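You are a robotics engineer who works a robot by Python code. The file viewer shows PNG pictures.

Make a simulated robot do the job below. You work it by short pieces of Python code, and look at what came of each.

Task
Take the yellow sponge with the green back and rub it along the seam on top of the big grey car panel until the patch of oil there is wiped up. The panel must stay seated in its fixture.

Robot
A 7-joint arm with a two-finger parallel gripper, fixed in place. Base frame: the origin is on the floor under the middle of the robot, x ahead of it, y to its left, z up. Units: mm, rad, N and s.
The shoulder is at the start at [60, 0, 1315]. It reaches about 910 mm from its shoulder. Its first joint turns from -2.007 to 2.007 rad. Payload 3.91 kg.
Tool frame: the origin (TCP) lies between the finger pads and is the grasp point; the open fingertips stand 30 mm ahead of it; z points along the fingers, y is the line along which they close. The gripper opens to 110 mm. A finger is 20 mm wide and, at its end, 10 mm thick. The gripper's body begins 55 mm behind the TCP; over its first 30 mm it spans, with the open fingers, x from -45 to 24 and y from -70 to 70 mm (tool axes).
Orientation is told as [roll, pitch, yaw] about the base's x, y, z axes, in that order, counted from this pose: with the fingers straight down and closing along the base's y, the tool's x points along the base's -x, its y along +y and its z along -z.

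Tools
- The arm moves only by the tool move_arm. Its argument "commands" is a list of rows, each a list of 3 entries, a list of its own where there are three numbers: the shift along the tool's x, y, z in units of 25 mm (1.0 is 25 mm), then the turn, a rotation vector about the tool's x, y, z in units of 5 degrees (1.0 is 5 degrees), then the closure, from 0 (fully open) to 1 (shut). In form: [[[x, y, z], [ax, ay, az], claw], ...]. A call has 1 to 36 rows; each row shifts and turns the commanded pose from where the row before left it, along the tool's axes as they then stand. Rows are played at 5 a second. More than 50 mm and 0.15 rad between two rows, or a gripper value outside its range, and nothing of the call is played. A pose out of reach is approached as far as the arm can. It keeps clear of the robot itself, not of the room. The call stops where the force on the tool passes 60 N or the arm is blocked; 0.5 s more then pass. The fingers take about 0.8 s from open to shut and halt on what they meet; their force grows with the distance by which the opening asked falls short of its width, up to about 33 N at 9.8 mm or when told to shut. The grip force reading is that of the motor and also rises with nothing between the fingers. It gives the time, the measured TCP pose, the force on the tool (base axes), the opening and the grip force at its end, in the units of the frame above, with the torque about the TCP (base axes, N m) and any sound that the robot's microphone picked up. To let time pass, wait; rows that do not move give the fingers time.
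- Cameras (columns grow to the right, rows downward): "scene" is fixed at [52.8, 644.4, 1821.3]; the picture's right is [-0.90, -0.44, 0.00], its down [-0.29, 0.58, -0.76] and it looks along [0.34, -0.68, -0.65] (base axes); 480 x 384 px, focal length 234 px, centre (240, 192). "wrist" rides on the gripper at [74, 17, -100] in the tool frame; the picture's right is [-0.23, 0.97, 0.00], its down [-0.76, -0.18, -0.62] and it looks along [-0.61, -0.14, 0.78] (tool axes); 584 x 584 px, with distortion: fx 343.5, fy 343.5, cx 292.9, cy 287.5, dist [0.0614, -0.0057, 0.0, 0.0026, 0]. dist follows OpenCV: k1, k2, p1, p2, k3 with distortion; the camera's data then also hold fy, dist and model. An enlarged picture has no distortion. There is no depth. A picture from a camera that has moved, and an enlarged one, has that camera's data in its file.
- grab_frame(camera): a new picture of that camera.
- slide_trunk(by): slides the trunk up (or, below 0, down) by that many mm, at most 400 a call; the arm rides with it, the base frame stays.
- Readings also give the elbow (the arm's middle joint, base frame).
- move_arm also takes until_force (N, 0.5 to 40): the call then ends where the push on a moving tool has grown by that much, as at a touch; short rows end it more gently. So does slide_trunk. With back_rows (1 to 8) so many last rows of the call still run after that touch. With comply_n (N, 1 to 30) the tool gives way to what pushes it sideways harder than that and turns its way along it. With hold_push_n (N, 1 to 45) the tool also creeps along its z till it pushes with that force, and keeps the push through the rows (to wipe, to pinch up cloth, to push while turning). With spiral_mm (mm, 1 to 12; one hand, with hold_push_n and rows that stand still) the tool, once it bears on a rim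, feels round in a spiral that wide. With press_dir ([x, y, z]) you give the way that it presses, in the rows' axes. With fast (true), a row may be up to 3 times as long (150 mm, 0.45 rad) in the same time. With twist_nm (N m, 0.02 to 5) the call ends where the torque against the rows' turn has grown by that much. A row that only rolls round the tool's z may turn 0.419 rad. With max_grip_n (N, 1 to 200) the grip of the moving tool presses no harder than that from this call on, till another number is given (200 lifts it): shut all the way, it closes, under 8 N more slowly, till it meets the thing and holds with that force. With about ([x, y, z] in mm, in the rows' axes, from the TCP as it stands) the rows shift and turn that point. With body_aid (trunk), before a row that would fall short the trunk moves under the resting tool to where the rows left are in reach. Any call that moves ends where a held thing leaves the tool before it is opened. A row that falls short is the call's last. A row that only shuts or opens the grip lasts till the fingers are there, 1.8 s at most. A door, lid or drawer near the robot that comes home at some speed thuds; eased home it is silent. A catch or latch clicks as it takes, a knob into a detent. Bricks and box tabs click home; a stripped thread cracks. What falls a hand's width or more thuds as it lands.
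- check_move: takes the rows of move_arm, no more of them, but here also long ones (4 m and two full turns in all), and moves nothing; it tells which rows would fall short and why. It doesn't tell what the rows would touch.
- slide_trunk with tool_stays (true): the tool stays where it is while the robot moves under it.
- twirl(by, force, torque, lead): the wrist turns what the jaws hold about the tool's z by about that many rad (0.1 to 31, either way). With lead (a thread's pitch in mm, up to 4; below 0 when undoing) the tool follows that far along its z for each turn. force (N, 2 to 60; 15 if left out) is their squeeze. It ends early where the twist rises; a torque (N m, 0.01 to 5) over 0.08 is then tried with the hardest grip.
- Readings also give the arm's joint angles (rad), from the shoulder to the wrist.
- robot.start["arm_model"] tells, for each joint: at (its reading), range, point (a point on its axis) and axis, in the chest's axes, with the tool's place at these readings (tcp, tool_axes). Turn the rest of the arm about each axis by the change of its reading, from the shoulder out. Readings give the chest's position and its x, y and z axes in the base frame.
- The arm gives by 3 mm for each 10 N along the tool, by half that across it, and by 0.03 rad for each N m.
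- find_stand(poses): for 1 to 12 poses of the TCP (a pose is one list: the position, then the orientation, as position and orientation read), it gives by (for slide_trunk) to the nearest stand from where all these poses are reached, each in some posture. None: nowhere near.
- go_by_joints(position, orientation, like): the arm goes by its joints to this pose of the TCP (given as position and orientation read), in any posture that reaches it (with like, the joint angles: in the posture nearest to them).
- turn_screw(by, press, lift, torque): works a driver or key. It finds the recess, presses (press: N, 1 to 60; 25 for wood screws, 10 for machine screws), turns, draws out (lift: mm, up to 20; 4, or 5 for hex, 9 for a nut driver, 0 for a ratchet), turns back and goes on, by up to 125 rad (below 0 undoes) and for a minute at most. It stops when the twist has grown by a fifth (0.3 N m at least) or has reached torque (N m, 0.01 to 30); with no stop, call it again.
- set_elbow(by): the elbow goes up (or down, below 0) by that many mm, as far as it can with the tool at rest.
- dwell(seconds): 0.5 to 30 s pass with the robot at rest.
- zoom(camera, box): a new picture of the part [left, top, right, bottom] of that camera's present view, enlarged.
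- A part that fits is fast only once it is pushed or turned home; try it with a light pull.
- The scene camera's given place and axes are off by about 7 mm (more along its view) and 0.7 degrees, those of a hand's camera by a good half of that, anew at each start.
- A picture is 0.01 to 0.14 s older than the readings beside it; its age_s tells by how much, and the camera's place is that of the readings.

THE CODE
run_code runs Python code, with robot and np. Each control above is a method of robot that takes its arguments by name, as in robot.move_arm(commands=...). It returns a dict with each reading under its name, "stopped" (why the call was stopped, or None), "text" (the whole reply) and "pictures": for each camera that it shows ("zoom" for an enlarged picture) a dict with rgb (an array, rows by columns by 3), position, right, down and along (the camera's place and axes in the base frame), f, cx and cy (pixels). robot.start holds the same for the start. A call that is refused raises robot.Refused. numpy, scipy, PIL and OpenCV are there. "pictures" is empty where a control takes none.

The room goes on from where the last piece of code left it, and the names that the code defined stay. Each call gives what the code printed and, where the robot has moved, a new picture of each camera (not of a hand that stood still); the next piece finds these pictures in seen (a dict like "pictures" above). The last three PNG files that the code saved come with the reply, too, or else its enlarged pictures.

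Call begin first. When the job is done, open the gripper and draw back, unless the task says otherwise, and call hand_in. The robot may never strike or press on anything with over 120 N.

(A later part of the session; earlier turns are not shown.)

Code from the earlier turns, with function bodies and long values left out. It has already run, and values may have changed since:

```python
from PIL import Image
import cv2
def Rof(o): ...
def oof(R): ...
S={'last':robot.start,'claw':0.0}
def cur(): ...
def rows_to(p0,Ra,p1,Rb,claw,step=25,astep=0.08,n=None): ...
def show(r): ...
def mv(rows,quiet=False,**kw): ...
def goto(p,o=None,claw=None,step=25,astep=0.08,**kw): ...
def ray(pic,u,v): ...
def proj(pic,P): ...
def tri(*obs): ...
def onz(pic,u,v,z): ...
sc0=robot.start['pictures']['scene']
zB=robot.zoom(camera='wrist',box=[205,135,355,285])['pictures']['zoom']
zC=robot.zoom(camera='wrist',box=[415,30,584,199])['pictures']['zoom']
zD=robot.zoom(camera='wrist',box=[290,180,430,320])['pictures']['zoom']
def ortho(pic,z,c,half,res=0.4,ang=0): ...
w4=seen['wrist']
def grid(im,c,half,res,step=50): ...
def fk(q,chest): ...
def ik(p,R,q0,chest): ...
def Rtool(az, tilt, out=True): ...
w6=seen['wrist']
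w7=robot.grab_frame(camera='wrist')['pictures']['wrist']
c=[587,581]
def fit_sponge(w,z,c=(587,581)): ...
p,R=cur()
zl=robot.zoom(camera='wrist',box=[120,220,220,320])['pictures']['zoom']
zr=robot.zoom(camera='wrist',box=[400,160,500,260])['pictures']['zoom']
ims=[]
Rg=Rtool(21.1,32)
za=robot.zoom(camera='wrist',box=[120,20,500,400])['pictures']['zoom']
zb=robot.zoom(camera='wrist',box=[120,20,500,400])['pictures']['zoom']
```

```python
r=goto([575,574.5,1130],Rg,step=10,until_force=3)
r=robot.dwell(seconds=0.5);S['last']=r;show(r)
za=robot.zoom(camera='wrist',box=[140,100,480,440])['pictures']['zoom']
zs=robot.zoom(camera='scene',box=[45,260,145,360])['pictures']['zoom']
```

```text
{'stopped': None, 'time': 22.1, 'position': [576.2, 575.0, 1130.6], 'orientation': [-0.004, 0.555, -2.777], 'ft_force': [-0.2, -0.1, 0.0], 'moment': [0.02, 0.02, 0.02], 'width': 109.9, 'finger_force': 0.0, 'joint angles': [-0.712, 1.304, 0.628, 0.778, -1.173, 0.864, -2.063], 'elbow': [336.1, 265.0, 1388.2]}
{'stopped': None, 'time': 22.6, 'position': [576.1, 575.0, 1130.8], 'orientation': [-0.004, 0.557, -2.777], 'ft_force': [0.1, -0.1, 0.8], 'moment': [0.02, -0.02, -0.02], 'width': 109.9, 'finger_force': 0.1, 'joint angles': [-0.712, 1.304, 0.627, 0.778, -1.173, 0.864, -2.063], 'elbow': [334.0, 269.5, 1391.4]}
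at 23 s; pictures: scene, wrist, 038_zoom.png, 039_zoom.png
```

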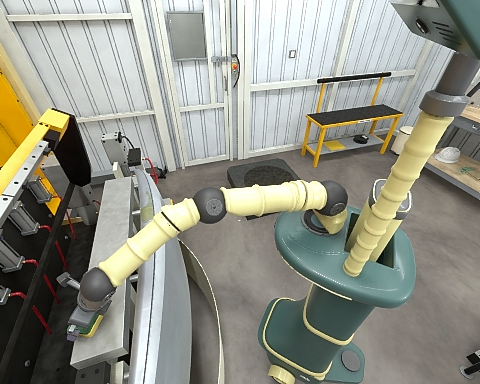

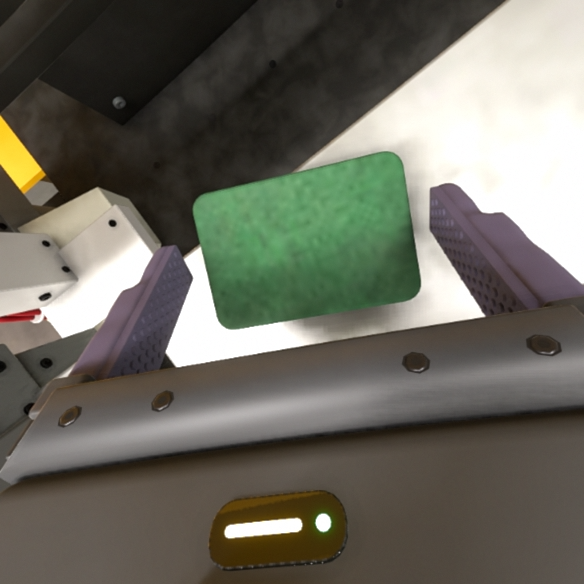

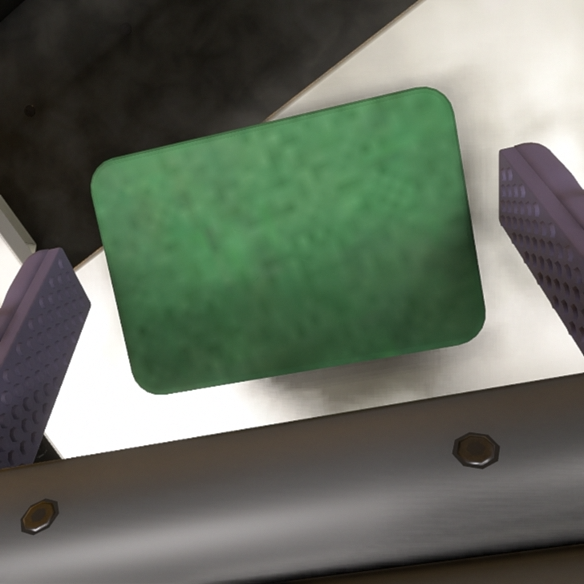

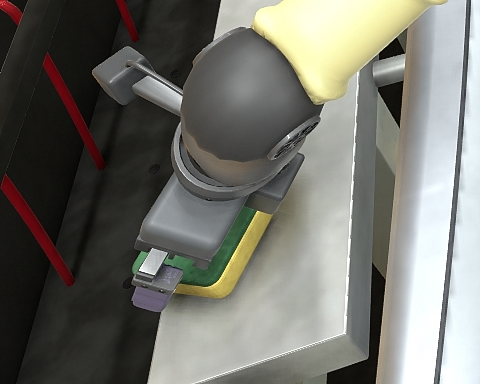

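```python
r=goto([576,574,1098],Rg,step=2,until_force=2.5)
print(r['text'])
```

```text
{'stopped': "stopped in row 15: the force on the tool changed by as much as was asked; the commanded pose now lies on the row's line, as far along as the tool got", 'time': 26.2, 'position': [574.8, 573.7, 1106.1], 'orientation': [0.0, 0.559, -2.775], 'ft_force': [-0.8, -0.3, 1.4], 'moment': [-0.05, -0.04, -0.02], 'width': 109.9, 'finger_force': 0.1, 'joint angles': [-0.71, 1.342, 0.635, 0.773, -1.216, 0.845, -2.037], 'elbow': [334.8, 268.7, 1371.8]}
time: 26.2
position: [574.8, 573.7, 1106.1]
orientation: [0.0, 0.559, -2.775]
ft_force: [-0.8, -0.3, 1.4]
moment: [-0.05, -0.04, -0.02]
width: 109.9
finger_force: 0.1
joint angles: [-0.71, 1.342, 0.635, 0.773, -1.216, 0.845, -2.037]
elbow: [334.8, 268.7, 1371.8]
joints allow a turn about the tool's z of: [5.76, -0.873]
trunk travel left (down, up): [-899.0, 91.0]
chest position: [0.2, -0.2, 1313.2]
chest axes: [[1.0, 0.0, -0.0001], [0.0, 1.0, -0.0001], [0.0001, 0.0001, 1.0]]
stopped in row 15: the force on the tool changed by as much as was asked; the commanded pose now lies on the row's line, as far along as the tool got
at 26 s; pictures: scene, wrist
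```

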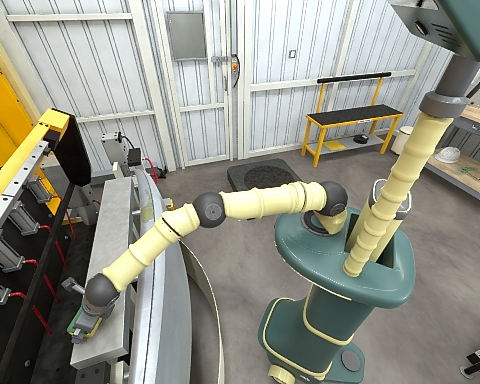

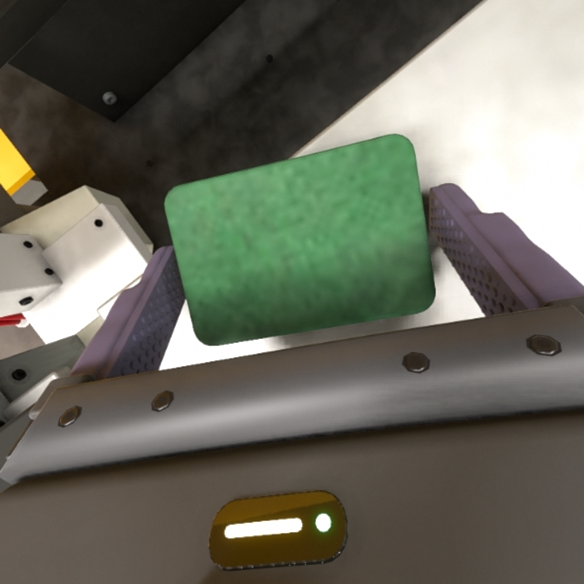

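```python
r=goto([575.5,574,1114],Rg,step=4)
r=mv([[[0,0,0],[0,0,0],0.0]]*2)
S['claw']=1.0
r=mv([[[0,0,0],[0,0,0],1.0]]*6,max_grip_n=22)
print(r['text'])
grasp=(np.array(r['position']),Rof(r['orientation']),r['joint angles'])
zs=robot.zoom(camera='scene',box=[45,270,135,350])['pictures']['zoom']
```

```text
{'stopped': None, 'time': 27.0, 'position': [577.0, 574.4, 1113.3], 'orientation': [0.0, 0.559, -2.775], 'ft_force': [-0.2, -0.1, -0.1], 'moment': [0.01, 0.01, 0.03], 'width': 109.9, 'finger_force': 0.0, 'joint angles': [-0.709, 1.33, 0.639, 0.771, -1.208, 0.855, -2.047], 'elbow': [337.4, 266.1, 1377.2]}
{'stopped': None, 'time': 27.5, 'position': [576.9, 574.4, 1113.3], 'orientation': [0.0, 0.559, -2.775], 'ft_force': [0.3, -0.3, 0.5], 'moment': [0.0, 0.01, 0.0], 'width': 109.9, 'finger_force': 0.1, 'joint angles': [-0.709, 1.332, 0.639, 0.771, -1.208, 0.855, -2.046], 'elbow': [337.4, 266.1, 1377.2]}
{'stopped': None, 'time': 32.1, 'position': [576.0, 573.2, 1116.9], 'orientation': [-0.001, 0.564, -2.779], 'ft_force': [0.4, 0.6, 6.5], 'moment': [-0.01, -0.07, -0.02], 'width': 37.7, 'finger_force': 15.2, 'joint angles': [-0.71, 1.326, 0.637, 0.77, -1.204, 0.857, -2.047], 'elbow': [335.3, 268.9, 1378.7]}
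time: 32.1
position: [576.0, 573.2, 1116.9]
orientation: [-0.001, 0.564, -2.779]
ft_force: [0.4, 0.6, 6.5]
mean force: [0.21, 0.0, 3.33]
moment: [-0.01, -0.07, -0.02]
width: 37.7
finger_force: 15.2
joint angles: [-0.71, 1.326, 0.637, 0.77, -1.204, 0.857, -2.047]
elbow: [335.3, 268.9, 1378.7]
joints allow a turn about the tool's z of: [5.76, -0.873]
trunk travel left (down, up): [-899.0, 91.0]
chest position: [-0.3, -0.7, 1313.2]
chest axes: [[1.0, 0.0, 0.0003], [0.0, 1.0, 0.0003], [-0.0003, -0.0003, 1.0]]
at 32 s; pictures: scene, wrist, 046_zoom.png
```

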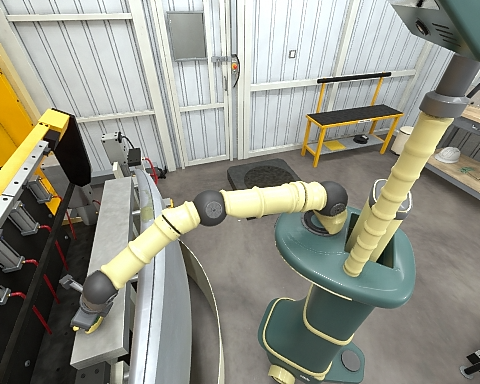

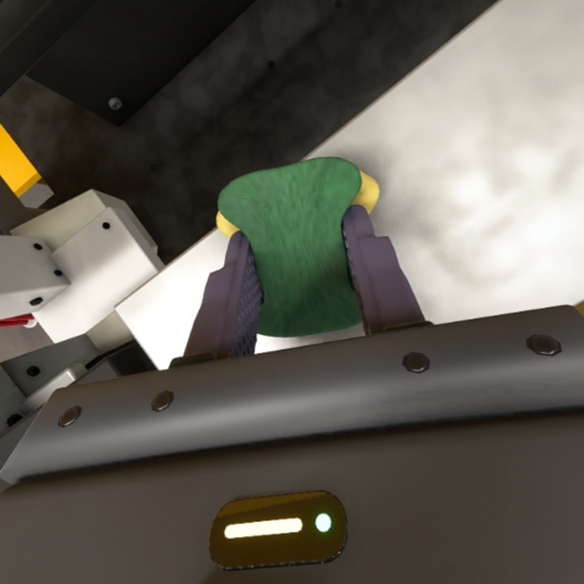

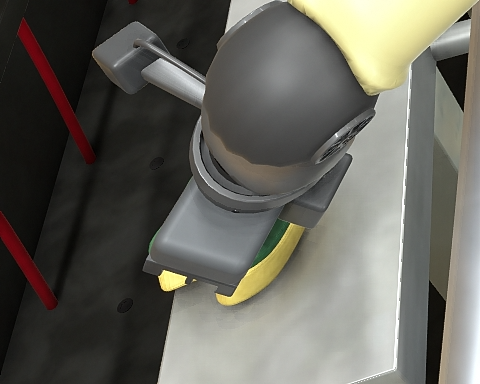

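```python
S['claw']=0.5
r=mv([[[0,0,0],[0,0,0],c] for c in (0.68,0.62,0.58,0.54,0.5,0.5,0.5)])
r=robot.dwell(seconds=1);S['last']=r;show(r)
zs=robot.zoom(camera='scene',box=[45,270,135,350])['pictures']['zoom']
```

```text
{'stopped': None, 'time': 35.5, 'position': [576.3, 573.4, 1117.4], 'orientation': [-0.006, 0.565, -2.781], 'ft_force': [0.4, -0.6, 2.8], 'moment': [-0.02, -0.05, 0.01], 'width': 57.9, 'finger_force': 7.6, 'joint angles': [-0.709, 1.321, 0.632, 0.778, -1.204, 0.848, -2.039], 'elbow': [336.4, 268.1, 1382.5]}
{'stopped': None, 'time': 36.5, 'position': [576.3, 573.4, 1117.3], 'orientation': [-0.006, 0.566, -2.782], 'ft_force': [0.9, -0.7, 3.0], 'moment': [-0.02, -0.06, -0.01], 'width': 57.9, 'finger_force': 7.5, 'joint angles': [-0.709, 1.321, 0.632, 0.778, -1.204, 0.848, -2.039], 'elbow': [336.4, 268.1, 1382.5]}
at 37 s; pictures: scene, wrist, 050_zoom.png
```

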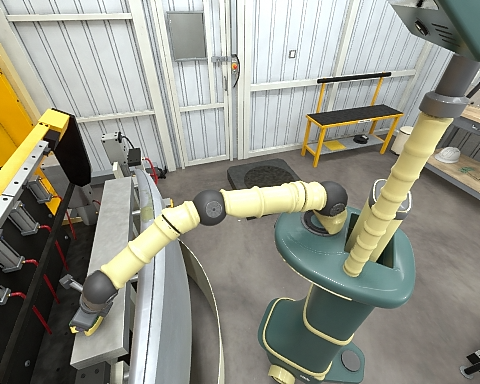

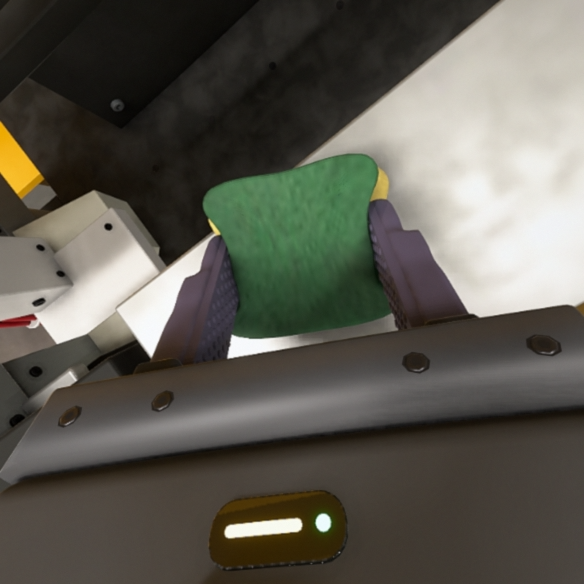

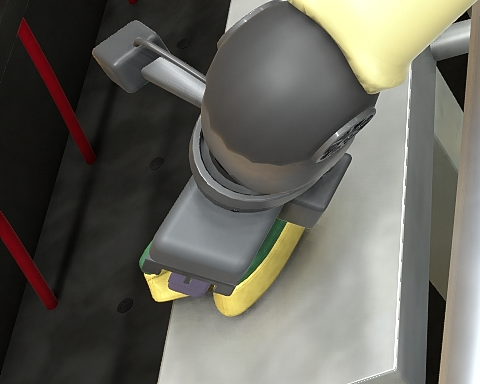

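```python
S['claw']=0.56
r=mv([[[0,0,0],[0,0,0],0.56]]*3)
r=goto([572,571,1160],Rg,step=8)
r=goto([520,520,1260],Rg,step=20)
zs=robot.zoom(camera='scene',box=[50,250,150,340])['pictures']['zoom']
```

```text
{'stopped': None, 'time': 37.5, 'position': [577.8, 574.4, 1119.3], 'orientation': [-0.002, 0.565, -2.782], 'ft_force': [0.1, 0.1, 4.1], 'moment': [-0.04, -0.05, 0.0], 'width': 51.0, 'finger_force': 9.2, 'joint angles': [-0.712, 1.321, 0.632, 0.773, -1.203, 0.855, -2.042], 'elbow': [335.2, 265.8, 1380.3]}
{'stopped': None, 'time': 40.0, 'position': [568.9, 568.7, 1154.9], 'orientation': [-0.001, 0.558, -2.765], 'ft_force': [0.0, -0.3, -0.1], 'moment': [-0.03, 0.01, -0.02], 'width': 73.1, 'finger_force': 4.8, 'joint angles': [-0.689, 1.241, 0.642, 0.85, -1.175, 0.874, -2.054], 'elbow': [336.7, 257.1, 1412.1]}
{'stopped': None, 'time': 41.9, 'position': [522.4, 521.0, 1260.3], 'orientation': [0.003, 0.556, -2.768], 'ft_force': [-0.1, 0.3, -0.2], 'moment': [0.02, 0.0, -0.01], 'width': 50.5, 'finger_force': 5.0, 'joint angles': [-0.585, 0.92, 0.688, 1.241, -1.147, 0.902, -1.923], 'elbow': [317.5, 200.0, 1525.5]}
at 42 s; pictures: scene, wrist, 055_zoom.png
```

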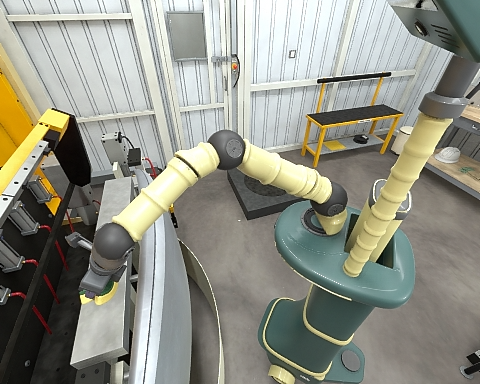

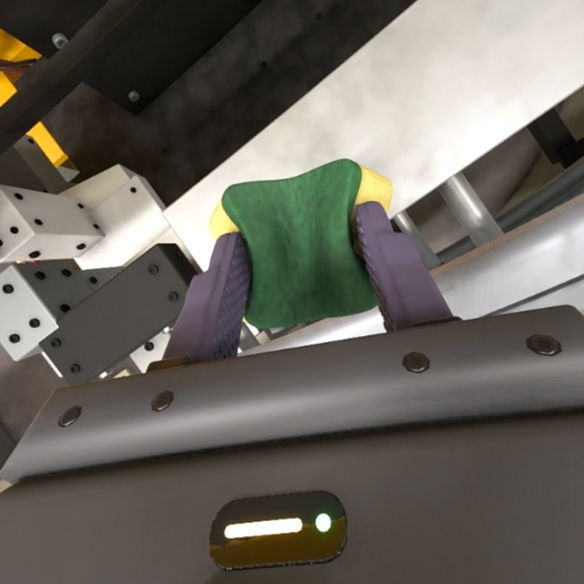

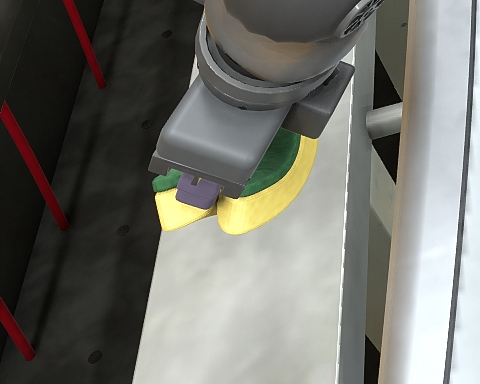

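```python
print(S['last']['text'])
for i in range(3):
    r=robot.dwell(seconds=0.7);S['last']=r;print(r['width'],r['finger_force'],r['position'],r['ft_force'])
za=robot.zoom(camera='wrist',box=[170,120,440,390])['pictures']['zoom']
zs=robot.zoom(camera='scene',box=[70,265,130,315])['pictures']['zoom']
```

```text
time: 41.9
position: [522.4, 521.0, 1260.3]
orientation: [0.003, 0.556, -2.768]
ft_force: [-0.1, 0.3, -0.2]
moment: [0.02, 0.0, -0.01]
width: 50.5
finger_force: 5.0
joint angles: [-0.585, 0.92, 0.688, 1.241, -1.147, 0.902, -1.923]
elbow: [317.5, 200.0, 1525.5]
joints allow a turn about the tool's z of: [6.109, -1.047]
trunk travel left (down, up): [-899.0, 91.0]
chest position: [1.1, -0.5, 1312.5]
chest axes: [[1.0, 0.0, -0.0002], [0.0, 1.0, -0.0001], [0.0002, 0.0001, 1.0]]
50.6 5.0 [522.9, 521.4, 1260.5] [-0.1, 0.2, -0.7]
50.6 4.8 [522.6, 522.1, 1260.4] [-0.1, 0.4, 0.6]
50.6 4.7 [522.6, 522.1, 1260.4] [-0.5, 0.5, 1.2]
at 44 s; pictures: scene, wrist, 060_zoom.png, 061_zoom.png
```

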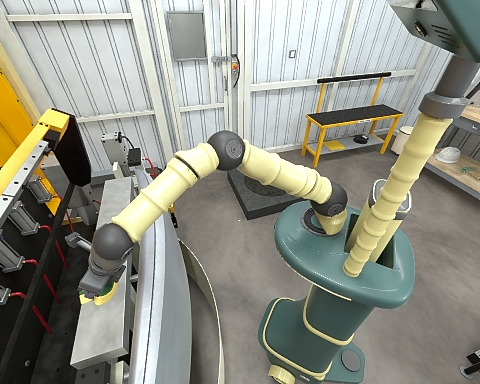

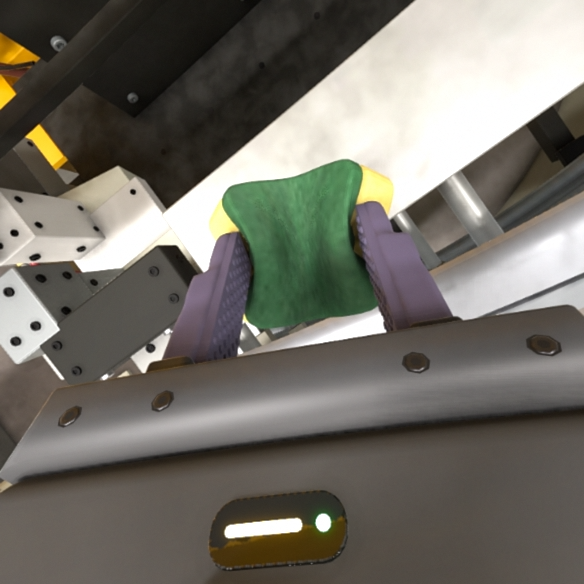

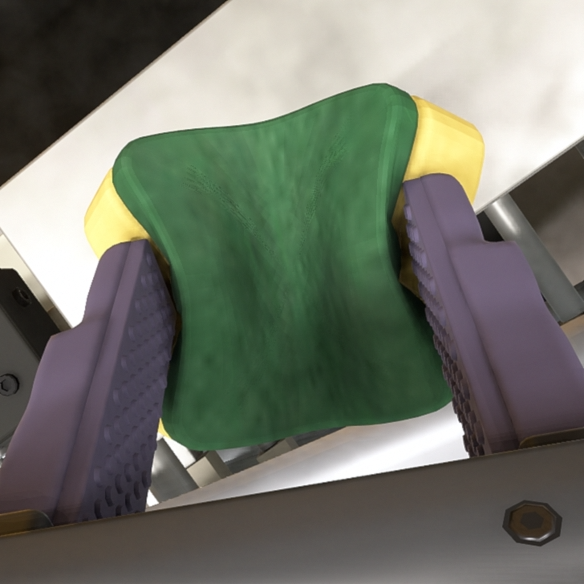

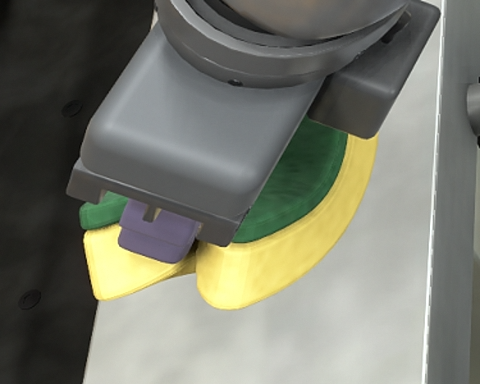

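```python
r=goto([510,370,1300],Rtool(21.1,0),step=15,astep=0.05)
print(r['text'])
```

```text
{'stopped': None, 'time': 49.7, 'position': [510.4, 367.8, 1299.6], 'orientation': [-0.001, 0.001, -2.766], 'ft_force': [-0.8, -0.5, 0.8], 'moment': [0.01, -0.02, -0.01], 'width': 50.6, 'finger_force': 4.7, 'joint angles': [-0.23, 0.859, 0.916, 1.257, -0.667, 1.332, -2.396], 'elbow': [353.6, 100.6, 1549.2]}
time: 49.7
position: [510.4, 367.8, 1299.6]
orientation: [-0.001, 0.001, -2.766]
ft_force: [-0.8, -0.5, 0.8]
moment: [0.01, -0.02, -0.01]
width: 50.6
finger_force: 4.7
joint angles: [-0.23, 0.859, 0.916, 1.257, -0.667, 1.332, -2.396]
elbow: [353.6, 100.6, 1549.2]
joints allow a turn about the tool's z of: [6.283, -0.698]
trunk travel left (down, up): [-899.0, 91.0]
chest position: [1.2, -0.6, 1312.5]
chest axes: [[1.0, 0.0, -0.0003], [0.0, 1.0, 0.0], [0.0003, 0.0, 1.0]]
at 50 s; pictures: scene, wrist
```

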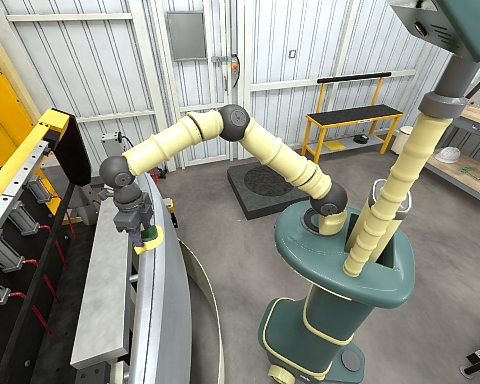

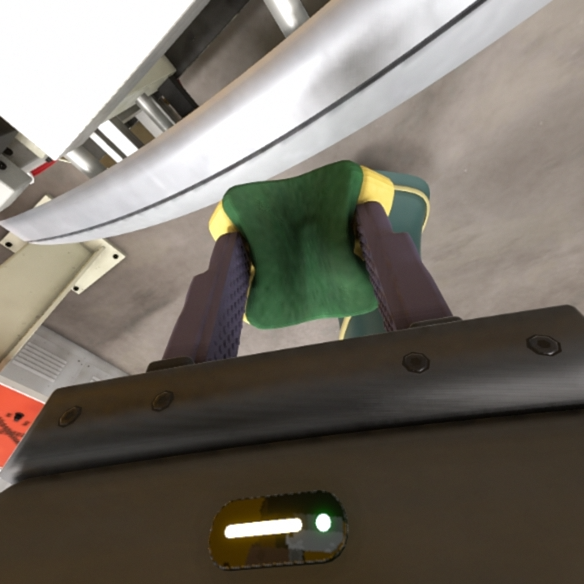

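```python
def zoom_at(P,half=30,cam='scene'):
    u,v=proj(sc0,P)[0]
    return robot.zoom(camera=cam,box=[int(u-half*1.25),int(v-half),int(u+half*1.25),int(v+half)])['pictures']['zoom']
ims=[]
for k in range(3):
    r=mv([[[0,0,0],[0,0,111/5/14],S['claw']]]*14)
    ims.append(zoom_at(np.array(r['position'])+[0,0,-10],32)['rgb'])
Image.fromarray(np.hstack(ims)).save('o1.png')
```

```text
{'stopped': None, 'time': 55.8, 'position': [510.2, 370.1, 1299.9], 'orientation': [0.002, -0.004, 1.574], 'ft_force': [0.1, -0.7, 0.7], 'moment': [-0.03, 0.01, 0.02], 'width': 50.6, 'finger_force': 4.9, 'joint angles': [-0.421, 0.747, 0.497, 1.253, -0.349, 1.223, -0.651], 'elbow': [316.5, 131.6, 1576.4]}
{'stopped': None, 'time': 59.0, 'position': [510.3, 370.4, 1300.3], 'orientation': [0.002, 0.002, -0.358], 'ft_force': [0.3, -0.3, 0.3], 'moment': [-0.04, 0.01, 0.0], 'width': 50.6, 'finger_force': 4.5, 'joint angles': [-0.668, 0.703, 0.033, 1.248, -0.023, 1.189, 1.059], 'elbow': [278.5, 174.0, 1586.7]}
{'stopped': None, 'time': 62.3, 'position': [510.6, 370.3, 1298.9], 'orientation': [0.003, -0.002, -2.297], 'ft_force': [-0.5, 0.3, -0.5], 'moment': [-0.01, 0.02, -0.01], 'width': 50.6, 'finger_force': 5.3, 'joint angles': [-0.904, 0.735, -0.4, 1.241, 0.278, 1.222, 2.8], 'elbow': [246.4, 216.6, 1577.9]}
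at 62 s; pictures: scene, wrist, o1.png
```

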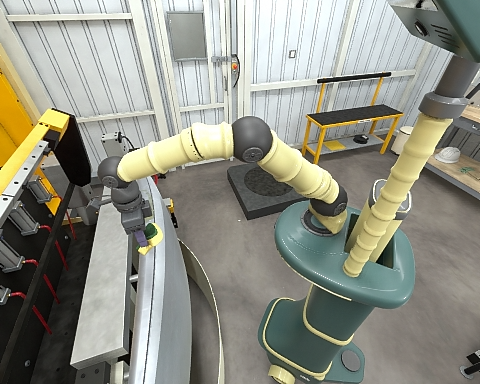

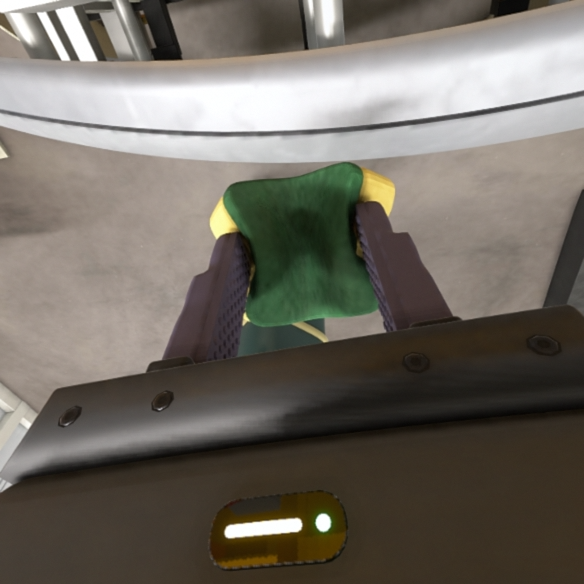

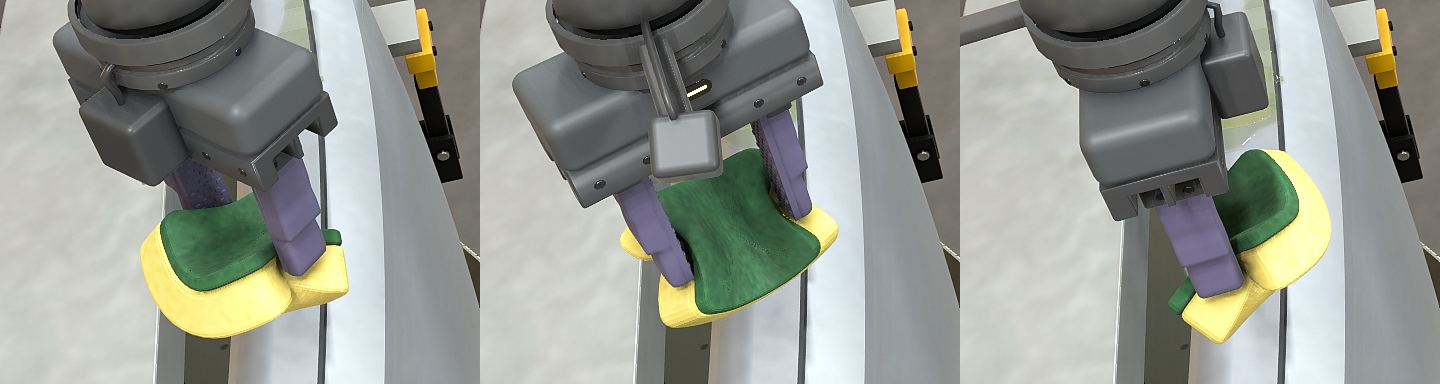

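```python
r=goto([600,290,1270],Rtool(48,15),step=15,astep=0.05)
r=robot.slide_trunk(by=-120,tool_stays=True);S['last']=r;show(r)
r=goto([625,280,1270],Rtool(48,32),step=15,astep=0.05)
wA=robot.grab_frame(camera='wrist')['pictures']['wrist']
```

```text
{'stopped': None, 'time': 64.6, 'position': [599.5, 289.4, 1270.9], 'orientation': [-0.003, 0.266, -2.308], 'ft_force': [-0.1, -0.1, 0.3], 'moment': [0.0, 0.02, -0.01], 'width': 50.6, 'finger_force': 4.7, 'joint angles': [-0.653, 0.698, -0.323, 1.417, 0.424, 0.846, 2.482], 'elbow': [285.6, 160.7, 1589.1]}
{'stopped': None, 'time': 67.1, 'position': [599.7, 289.3, 1270.9], 'orientation': [-0.001, 0.265, -2.306], 'ft_force': [1.1, -0.9, -0.2], 'moment': [0.01, -0.03, 0.01], 'width': 50.6, 'finger_force': 4.8, 'joint angles': [-0.654, 0.616, -0.356, 1.18, 0.351, 1.154, 2.583], 'elbow': [271.8, 144.4, 1493.6]}
{'stopped': None, 'time': 68.8, 'position': [625.5, 278.4, 1269.0], 'orientation': [0.004, 0.554, -2.301], 'ft_force': [0.4, 0.4, -0.1], 'moment': [0.02, 0.01, 0.0], 'width': 50.6, 'finger_force': 4.8, 'joint angles': [-0.548, 0.529, -0.258, 1.396, 0.536, 0.791, 2.363], 'elbow': [259.8, 111.0, 1512.3]}
at 69 s; pictures: scene, wrist
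```

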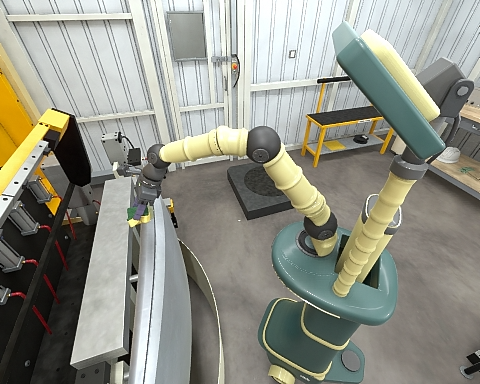

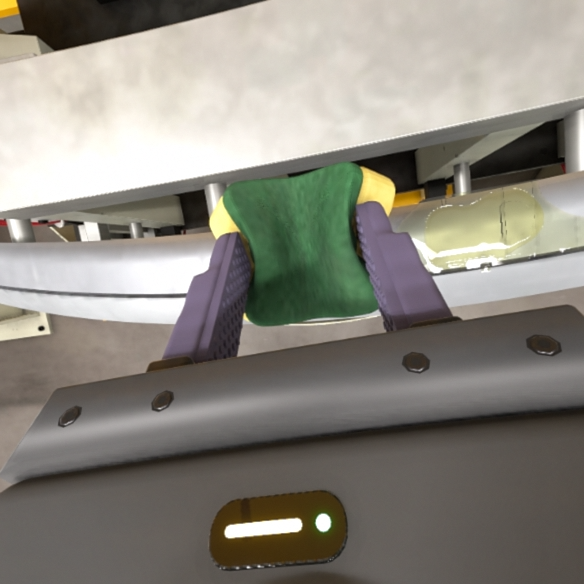

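```python
Rw=Rtool(48,32)
r=goto([635,115,1260],Rw,step=15)
viewpose=[635,115,1260]
wB=robot.grab_frame(camera='wrist')['pictures']['wrist']
C0=np.array([710,195.]); ANG=np.radians(-42)
e1=np.array([np.cos(ANG),np.sin(ANG),0]);e2=np.array([-np.sin(ANG),np.cos(ANG),0])
def SN(s,n,z): return np.r_[C0,0]+s*e1+n*e2+[0,0,z]
def strip(pic,z=1130,hs=180,hn=70,res=0.3,gr=True):
    s=np.arange(-hs,hs,res);n=np.arange(hn,-hn,-res);Sg,Ng=np.meshgrid(s,n)
    P=np.r_[C0,z]+Sg[...,None]*e1+Ng[...,None]*e2
    uv=proj(pic,P.reshape(-1,3)).astype(np.float32).reshape(*Sg.shape,2)
    im=cv2.remap(pic['rgb'],uv[...,0],uv[...,1],cv2.INTER_CUBIC)
    if gr:
        for a in range(-hs+20-(-hs)%20 if hs%20 else -hs,hs,20):
            u=int((a+hs)/res);cv2.line(im,(u,0),(u,8),(255,0,0),1);cv2.putText(im,str(a),(u+2,18),0,0.4,(255,0,0),1)
            for b in range(-60,61,20): cv2.circle(im,(u,int((hn-b)/res)),1,(255,0,0),-1)
        for b in range(-60,61,20): cv2.putText(im,str(b),(2,int((hn-b)/res)),0,0.4,(255,0,0),1)
    return im
Image.fromarray(np.vstack([strip(wA),strip(wB),strip(zB)])).save('o1.png')
```

```text
{'stopped': None, 'time': 71.4, 'position': [635.3, 117.2, 1260.9], 'orientation': [-0.007, 0.555, -2.307], 'ft_force': [0.8, -0.8, -0.1], 'moment': [0.01, 0.0, 0.0], 'width': 50.6, 'finger_force': 4.8, 'joint angles': [-0.216, 0.461, -0.211, 1.539, 0.665, 0.852, 1.977], 'elbow': [264.3, 38.5, 1525.2]}
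at 71 s; pictures: scene, wrist, o1.png
```

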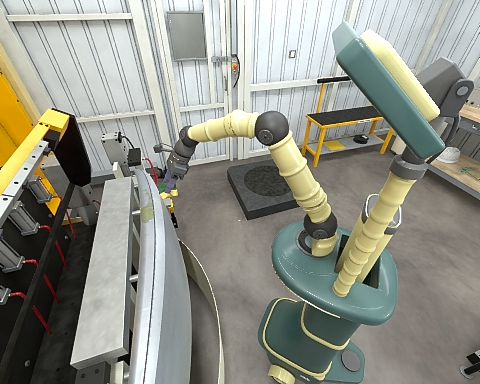

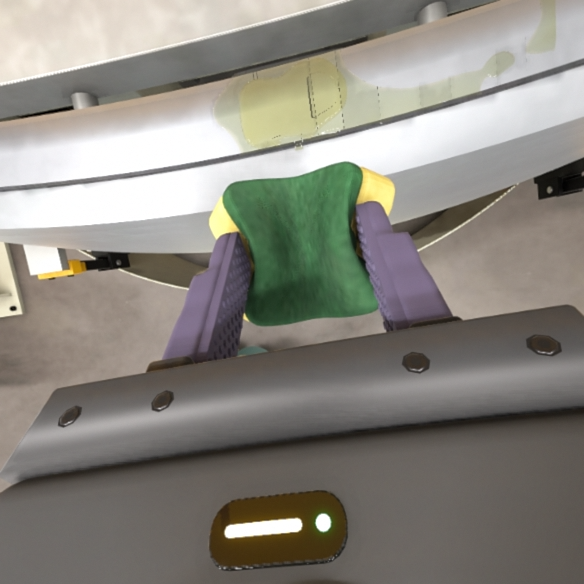

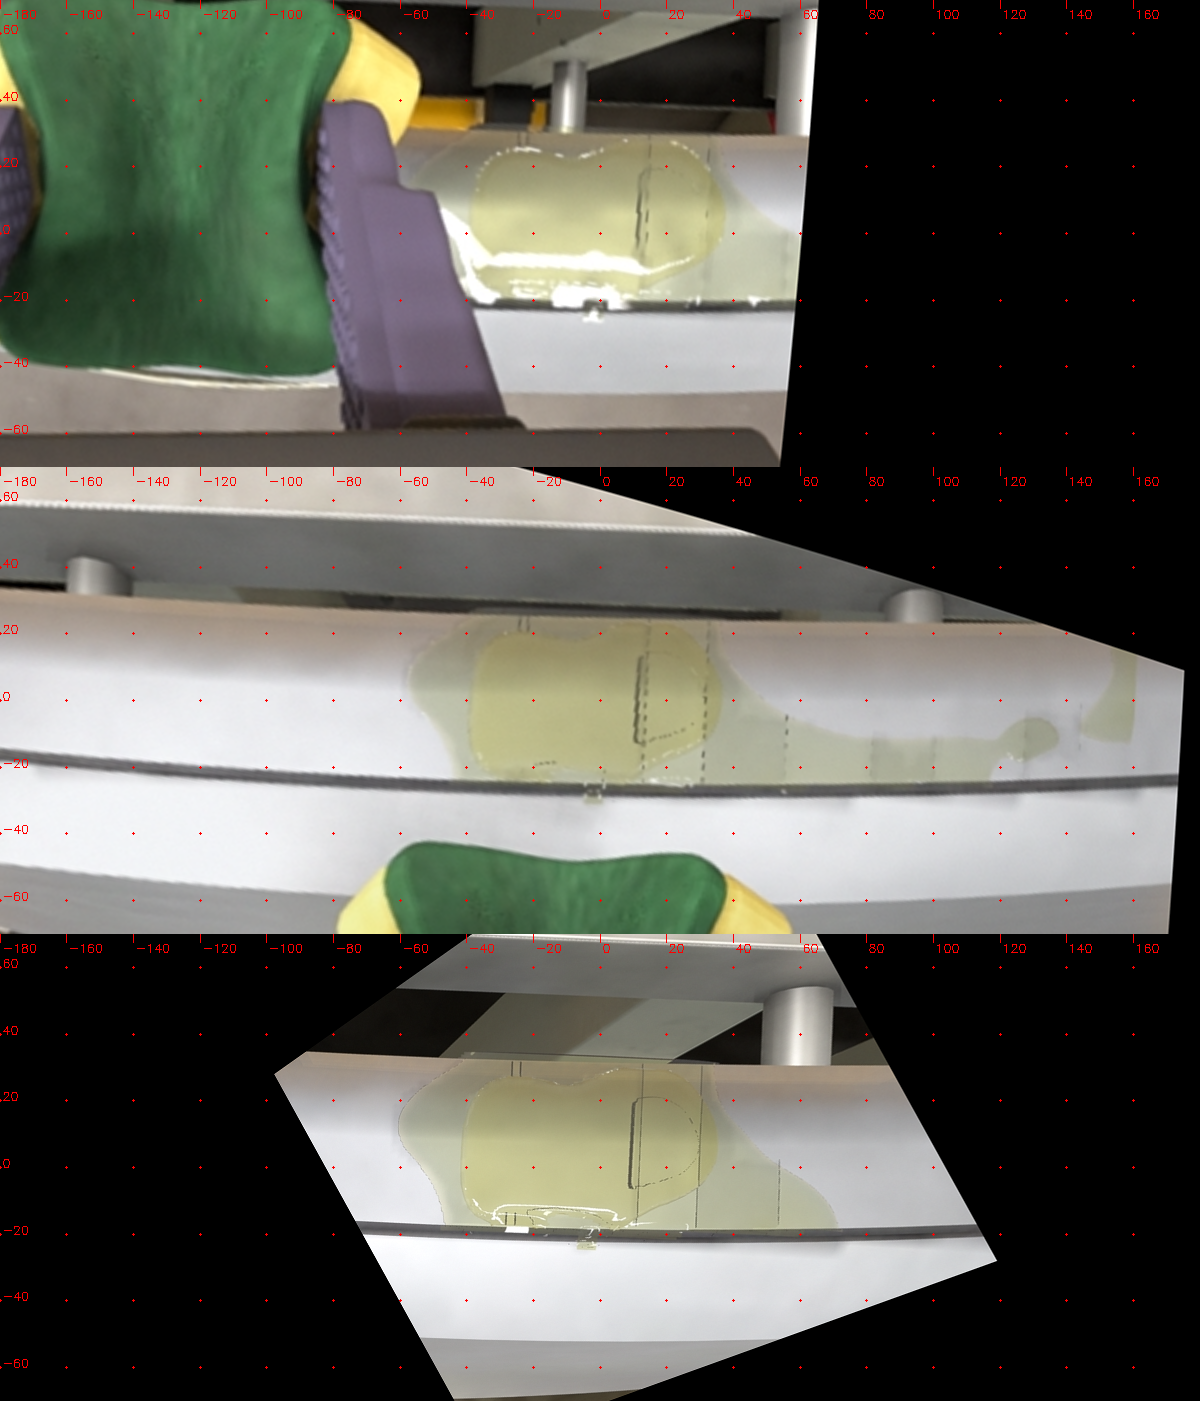

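```python
zr=robot.zoom(camera='wrist',box=[404,0,584,180])['pictures']['zoom']
zs=robot.zoom(camera='scene',box=[105,160,185,230])['pictures']['zoom']
zm=robot.zoom(camera='wrist',box=[200,0,420,220])['pictures']['zoom']
```

```text
at 71 s; pictures: 080_zoom.png, 081_zoom.png, 082_zoom.png
```

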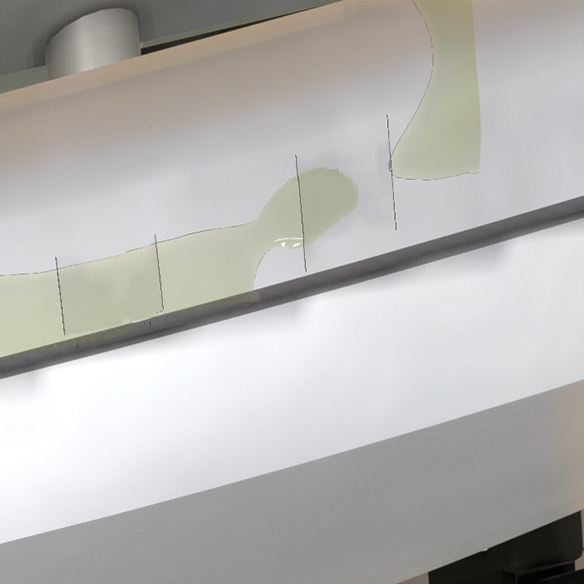

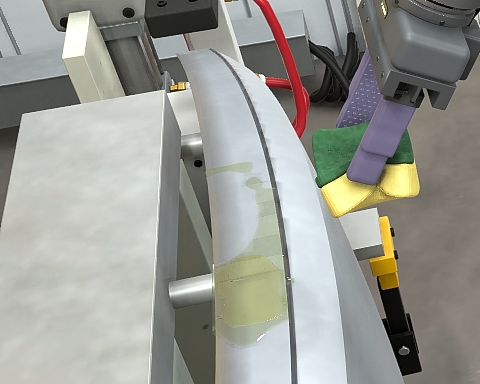

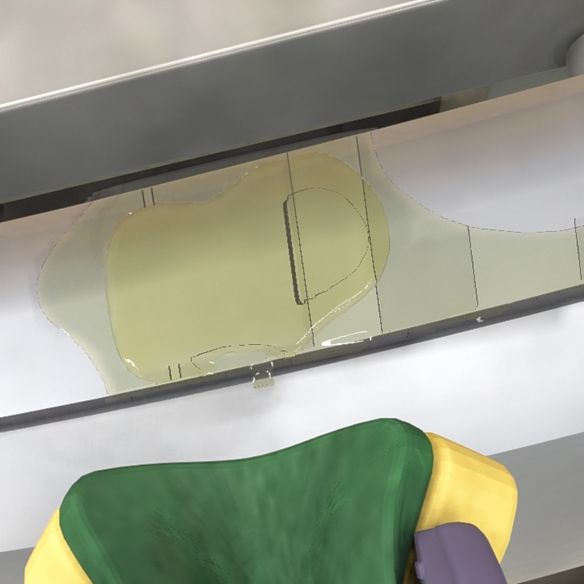

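```python
def sn(P): d=np.array(P,float)-np.r_[C0,0]; return np.round([d@e1,d@e2,d[2]],1)
for n,a,b in [('blobtip',(zr,356,195),(zs,253,177)),('blobneck',(zr,255,290),(zs,271,188)),('endcorner',(zr,478,172),(zs,252,163)),('endL',(zr,393,172),(zs,249,173)),('bit',(zm,263,382),(zs,291,279)),('lefttip',(zm,38,292),(zs,243,348)),('seamL',(zm,108,396),(zs,289,327)),('edgeR',(zm,371,131),(zs,213,263))]:
    t=tri(a,b);print(n,t,sn(t[0]))
for n,a,b in [('bit',(zm,263,382),(zB,188,245)),('dlL',(zm,298,303),(zB,230,320)),('dlR',(zm,286,201),(zB,318,367)),('dblR',(zm,148,197),(zB,420,272)),('dblL',(zm,174,372),(zB,261,182))]:
    t=tri(a,b);print(n,t,sn(t[0]))
ch=np.array(S['last']['chest position']);q=np.array(S['last']['joint angles'])
for dz in(0,80):
 for az,tl in((48,32),(35,32),(25,32),(25,38),(48,40)):
  for s in(150,170,190):
    R=Rtool(az,tl);u=np.array([np.cos(np.radians(az)),np.sin(np.radians(az)),0])
    print(dz,az,tl,s,ik(SN(s,5,1160)-10*u,R,q,ch+[0,0,dz]))
```

```text
blobtip (array([ 813.5,   91.5, 1109.9]), [2.8, 2.8]) [ 146.2   -7.7 1109.9]
blobneck (array([ 788.9,   95.9, 1110. ]), [2.4, 2.4]) [ 124.9  -20.9 1110. ]
endcorner (array([ 832.2,   74.4, 1105.9]), [2.9, 2.9]) [ 171.5   -7.9 1105.9]
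endL (array([ 821.2,   88.4, 1109.2]), [2.8, 2.8]) [ 154.    -4.8 1109.2]
bit (array([ 689.8,  176.7, 1117.6]), [0.6, 0.6]) [  -2.8  -27.1 1117.6]
lefttip (array([ 673.3,  245.6, 1115.4]), [0.1, 0.1]) [ -61.1   13.  1115.4]
seamL (array([ 661.3,  212.8, 1111.9]), [0.8, 0.8]) [ -48.1  -19.4 1111.9]
edgeR (array([ 756.5,  190.8, 1118.6]), [1.2, 1.2]) [  37.4   28.  1118.6]
bit (array([ 691.8,  177.4, 1122.2]), [2.6, 2.6]) [  -1.7  -25.3 1122.2]
dlL (array([ 713.8,  181.9, 1122.3]), [2.8, 2.8]) [  11.6   -7.2 1122.3]
dlR (array([ 733.3,  200.8, 1120.5]), [2.8, 2.8]) [  13.4   19.9 1120.5]
dblR (array([ 712.8,  232.8, 1120.7]), [2.6, 2.6]) [ -23.2   30.  1120.7]
dblL (array([ 679.9,  199.4, 1122.4]), [2.8, 2.8]) [ -25.3  -16.9 1122.4]
0 48 32 150 (array([-0.06,  1.18, -0.21,  0.44,  0.64,  1.18,  2.17]), 0.0)
0 48 32 170 (array([-0.02,  1.28, -0.24,  0.22,  0.67,  1.27,  2.23]), 7.0)
0 48 32 190 (array([-0.01,  1.29, -0.28,  0.22,  0.72,  1.24,  2.2 ]), 17.5)
0 35 32 150 (array([-0.12,  1.06, -0.22,  0.71,  0.59,  0.96,  2.34]), 0.0)
0 35 32 170 (array([-0.08,  1.15, -0.22,  0.51,  0.57,  1.06,  2.39]), 0.0)
0 35 32 190 (array([-0.03,  1.28, -0.24,  0.22,  0.58,  1.18,  2.46]), 5.1)
0 25 32 150 (array([-0.16,  1.01, -0.23,  0.81,  0.51,  0.85,  2.54]), 0.0)
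0 25 32 170 (array([-0.12,  1.08, -0.23,  0.66,  0.5 ,  0.93,  2.57]), 0.0)
0 25 32 190 (array([-0.07,  1.2 , -0.23,  0.39,  0.48,  1.06,  2.62]), 0.0)
0 25 38 150 (array([-0.16,  0.95, -0.22,  0.97,  0.65,  0.68,  2.39]), 0.0)
0 25 38 170 (array([-0.12,  1.01, -0.22,  0.85,  0.63,  0.74,  2.42]), 0.0)
0 25 38 190 (array([-0.09,  1.08, -0.22,  0.71,  0.61,  0.81,  2.45]), 0.0)
0 48 40 150 (array([-0.05,  1.07, -0.19,  0.73,  0.83,  0.99,  1.96]), 0.0)
0 48 40 170 (array([-0.02,  1.17, -0.19,  0.52,  0.8 ,  1.08,  2.03]), 0.0)
0 48 40 190 (array([ 0.03,  1.31, -0.22,  0.22,  0.78,  1.19,  2.14]), 5.0)
80 48 32 150 (array([-0.07,  1.2 , -0.2 ,  0.64,  0.71,  0.99,  2.04]), 0.0)
80 48 32 170 (array([-0.03,  1.34, -0.21,  0.33,  0.67,  1.14,  2.14]), 0.0)
80 48 32 190 (array([-0.  ,  1.4 , -0.25,  0.22,  0.71,  1.16,  2.16]), 9.9)
80 35 32 150 (array([-0.12,  1.12, -0.21,  0.83,  0.67,  0.8 ,  2.23]), 0.0)
80 35 32 170 (array([-0.09,  1.19, -0.21,  0.68,  0.64,  0.88,  2.27]), 0.0)
80 35 32 190 (array([-0.05,  1.3 , -0.22,  0.43,  0.6 ,  1.  ,  2.34]), 0.0)
80 25 32 150 (array([-0.16,  1.08, -0.22,  0.92,  0.6 ,  0.69,  2.44]), 0.0)
80 25 32 170 (array([-0.13,  1.14, -0.22,  0.79,  0.58,  0.75,  2.46]), 0.0)
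80 25 32 190 (array([-0.09,  1.22, -0.22,  0.62,  0.55,  0.84,  2.5 ]), 0.0)
80 25 38 150 (array([-0.16,  1.04, -0.2 ,  1.05,  0.79,  0.54,  2.23]), 0.0)
80 25 38 170 (array([-0.13,  1.09, -0.21,  0.94,  0.75,  0.59,  2.27]), 0.0)
80 25 38 190 (array([-0.1 ,  1.15, -0.21,  0.82,  0.71,  0.66,  2.32]), 0.0)
80 48 40 150 (array([-0.06,  1.14, -0.18,  0.83,  0.92,  0.86,  1.81]), 0.0)
80 48 40 170 (array([-0.03,  1.22, -0.19,  0.67,  0.88,  0.93,  1.88]), 0.0)
80 48 40 190 (array([ 0.01,  1.35, -0.19,  0.38,  0.82,  1.05,  2.  ]), 0.0)
at 71 s; pictures: none, as the robot has not moved
```

```python
def tcp_for(s,n,z,az):
    u=np.array([np.cos(np.radians(az)),np.sin(np.radians(az)),0]); return SN(s,n,z)-10*u
r=robot.slide_trunk(by=60);S['last']=r
Rw2=Rtool(32,33)
r=goto(tcp_for(178,3,1200,32),Rw2,step=25)
wC=robot.grab_frame(camera='wrist')['pictures']['wrist']
r=goto(tcp_for(178,3,1150,32),Rw2,step=5,until_force=2.5)
print(sn(r['position']))
zs=robot.zoom(camera='scene',box=[105,140,185,210])['pictures']['zoom']
Image.fromarray(wC['rgb']).save('o1.png');Image.fromarray(zs['rgb']).save('o2.png')
```

```text
{'stopped': None, 'time': 75.1, 'position': [836.7, 71.1, 1200.4], 'orientation': [-0.003, 0.581, -2.589], 'ft_force': [0.0, 0.9, -0.3], 'moment': [-0.01, 0.01, -0.03], 'width': 50.6, 'finger_force': 5.4, 'joint angles': [-0.099, 1.141, -0.312, 0.602, 0.689, 0.974, 2.358], 'elbow': [425.3, 22.1, 1383.5]}
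{'stopped': "stopped in row 7: the force on the tool changed by as much as was asked; the commanded pose now lies on the row's line, as far along as the tool got", 'time': 77.0, 'position': [837.0, 73.0, 1180.2], 'orientation': [0.0, 0.584, -2.587], 'ft_force': [0.0, -0.2, 1.9], 'moment': [-0.01, 0.0, 0.01], 'width': 50.8, 'finger_force': 5.3, 'joint angles': [-0.106, 1.147, -0.298, 0.661, 0.7, 0.916, 2.325], 'elbow': [428.1, 30.0, 1379.7]}
[ 176.    -5.7 1180.2]
at 77 s; pictures: scene, wrist, o1.png, o2.png
```

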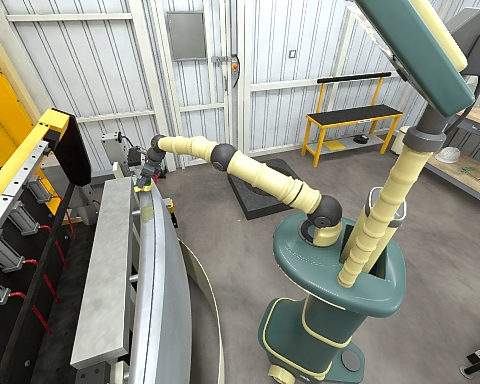

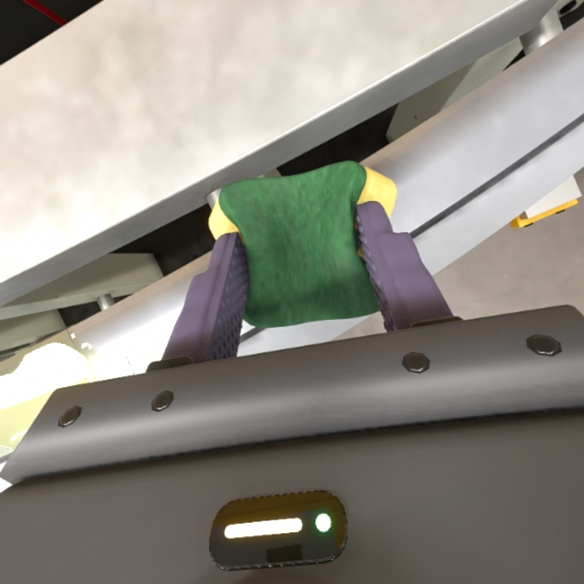

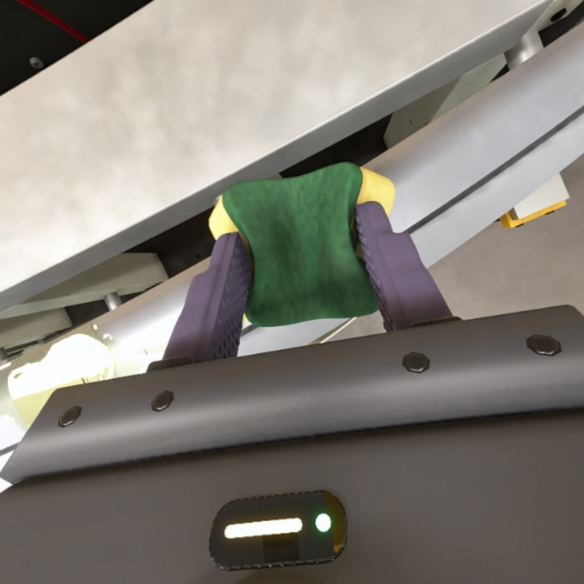

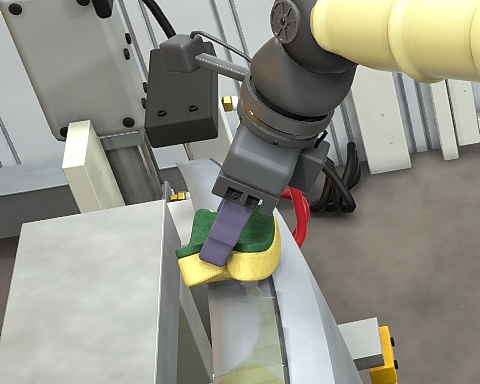

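```python
def azof(s): return float(np.interp(s,[90,178],[46,32]))
def zprof(s): return float(np.interp(s,[-200,-100,-20,40,100,178,220],[1,2,0,-2,-6,-12,-16]))
def stroke(s0,s1,n0=3,n1=None,F=5,step=5,pre=0,post=0,tilt=33,azf=None,**kw):
    azf=azf or azof
    n1=n0 if n1 is None else n1
    p,R=cur(); N=max(1,int(np.ceil(abs(s1-s0)/step)))
    rows=[[[0,0,0],[0,0,0],S['claw']]]*pre; z0=p[2]; Rs=R.copy()
    for i in range(1,N+1):
        s=s0+(s1-s0)*i/N; n=n0+(n1-n0)*i/N
        pt=tcp_for(s,n,z0+zprof(s)-zprof(s0),azf(s)); Rt=Rtool(azf(s),tilt)
        rows+=rows_to(p,R,pt,Rt,S['claw'],n=1); p,R=pt,Rt
    rows+=[[[0,0,0],[0,0,0],S['claw']]]*post
    r=mv(rows,quiet=True,hold_push_n=F,press_dir=[float(x) for x in Rs.T@[0,0,-1]],**kw)
    print(r['stopped'],'t',r['time'],'sn',sn(r['position']),'F',r['ft_force'],'M',r['moment'],'w',r['width'],r['finger_force'],'o',r['orientation'])
    return r
r=stroke(178,105,pre=6)
print(r['text'])
zs=robot.zoom(camera='scene',box=[105,150,185,220])['pictures']['zoom']
```

```text
None t 81.7 sn [ 104.7   -7.7 1176.6] F [2.0, -1.3, 5.7] M [-0.04, -0.15, -0.02] w 51.4 6.9 o [0.006, 0.57, -2.377]
time: 81.7
position: [782.7, 119.2, 1176.6]
orientation: [0.006, 0.57, -2.377]
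ft_force: [2.0, -1.3, 5.7]
moment: [-0.04, -0.15, -0.02]
width: 51.4
finger_force: 6.9
joint angles: [-0.147, 0.983, -0.185, 1.009, 0.717, 0.813, 2.042]
elbow: [400.9, 41.8, 1439.8]
joints allow a turn about the tool's z of: [1.047, -5.934]
trunk travel left (down, up): [-839.0, 151.0]
chest position: [0.4, -0.2, 1253.2]
chest axes: [[1.0, 0.0, -0.0003], [0.0, 1.0, 0.0003], [0.0003, -0.0003, 1.0]]
at 82 s; pictures: scene, wrist, 090_zoom.png
```

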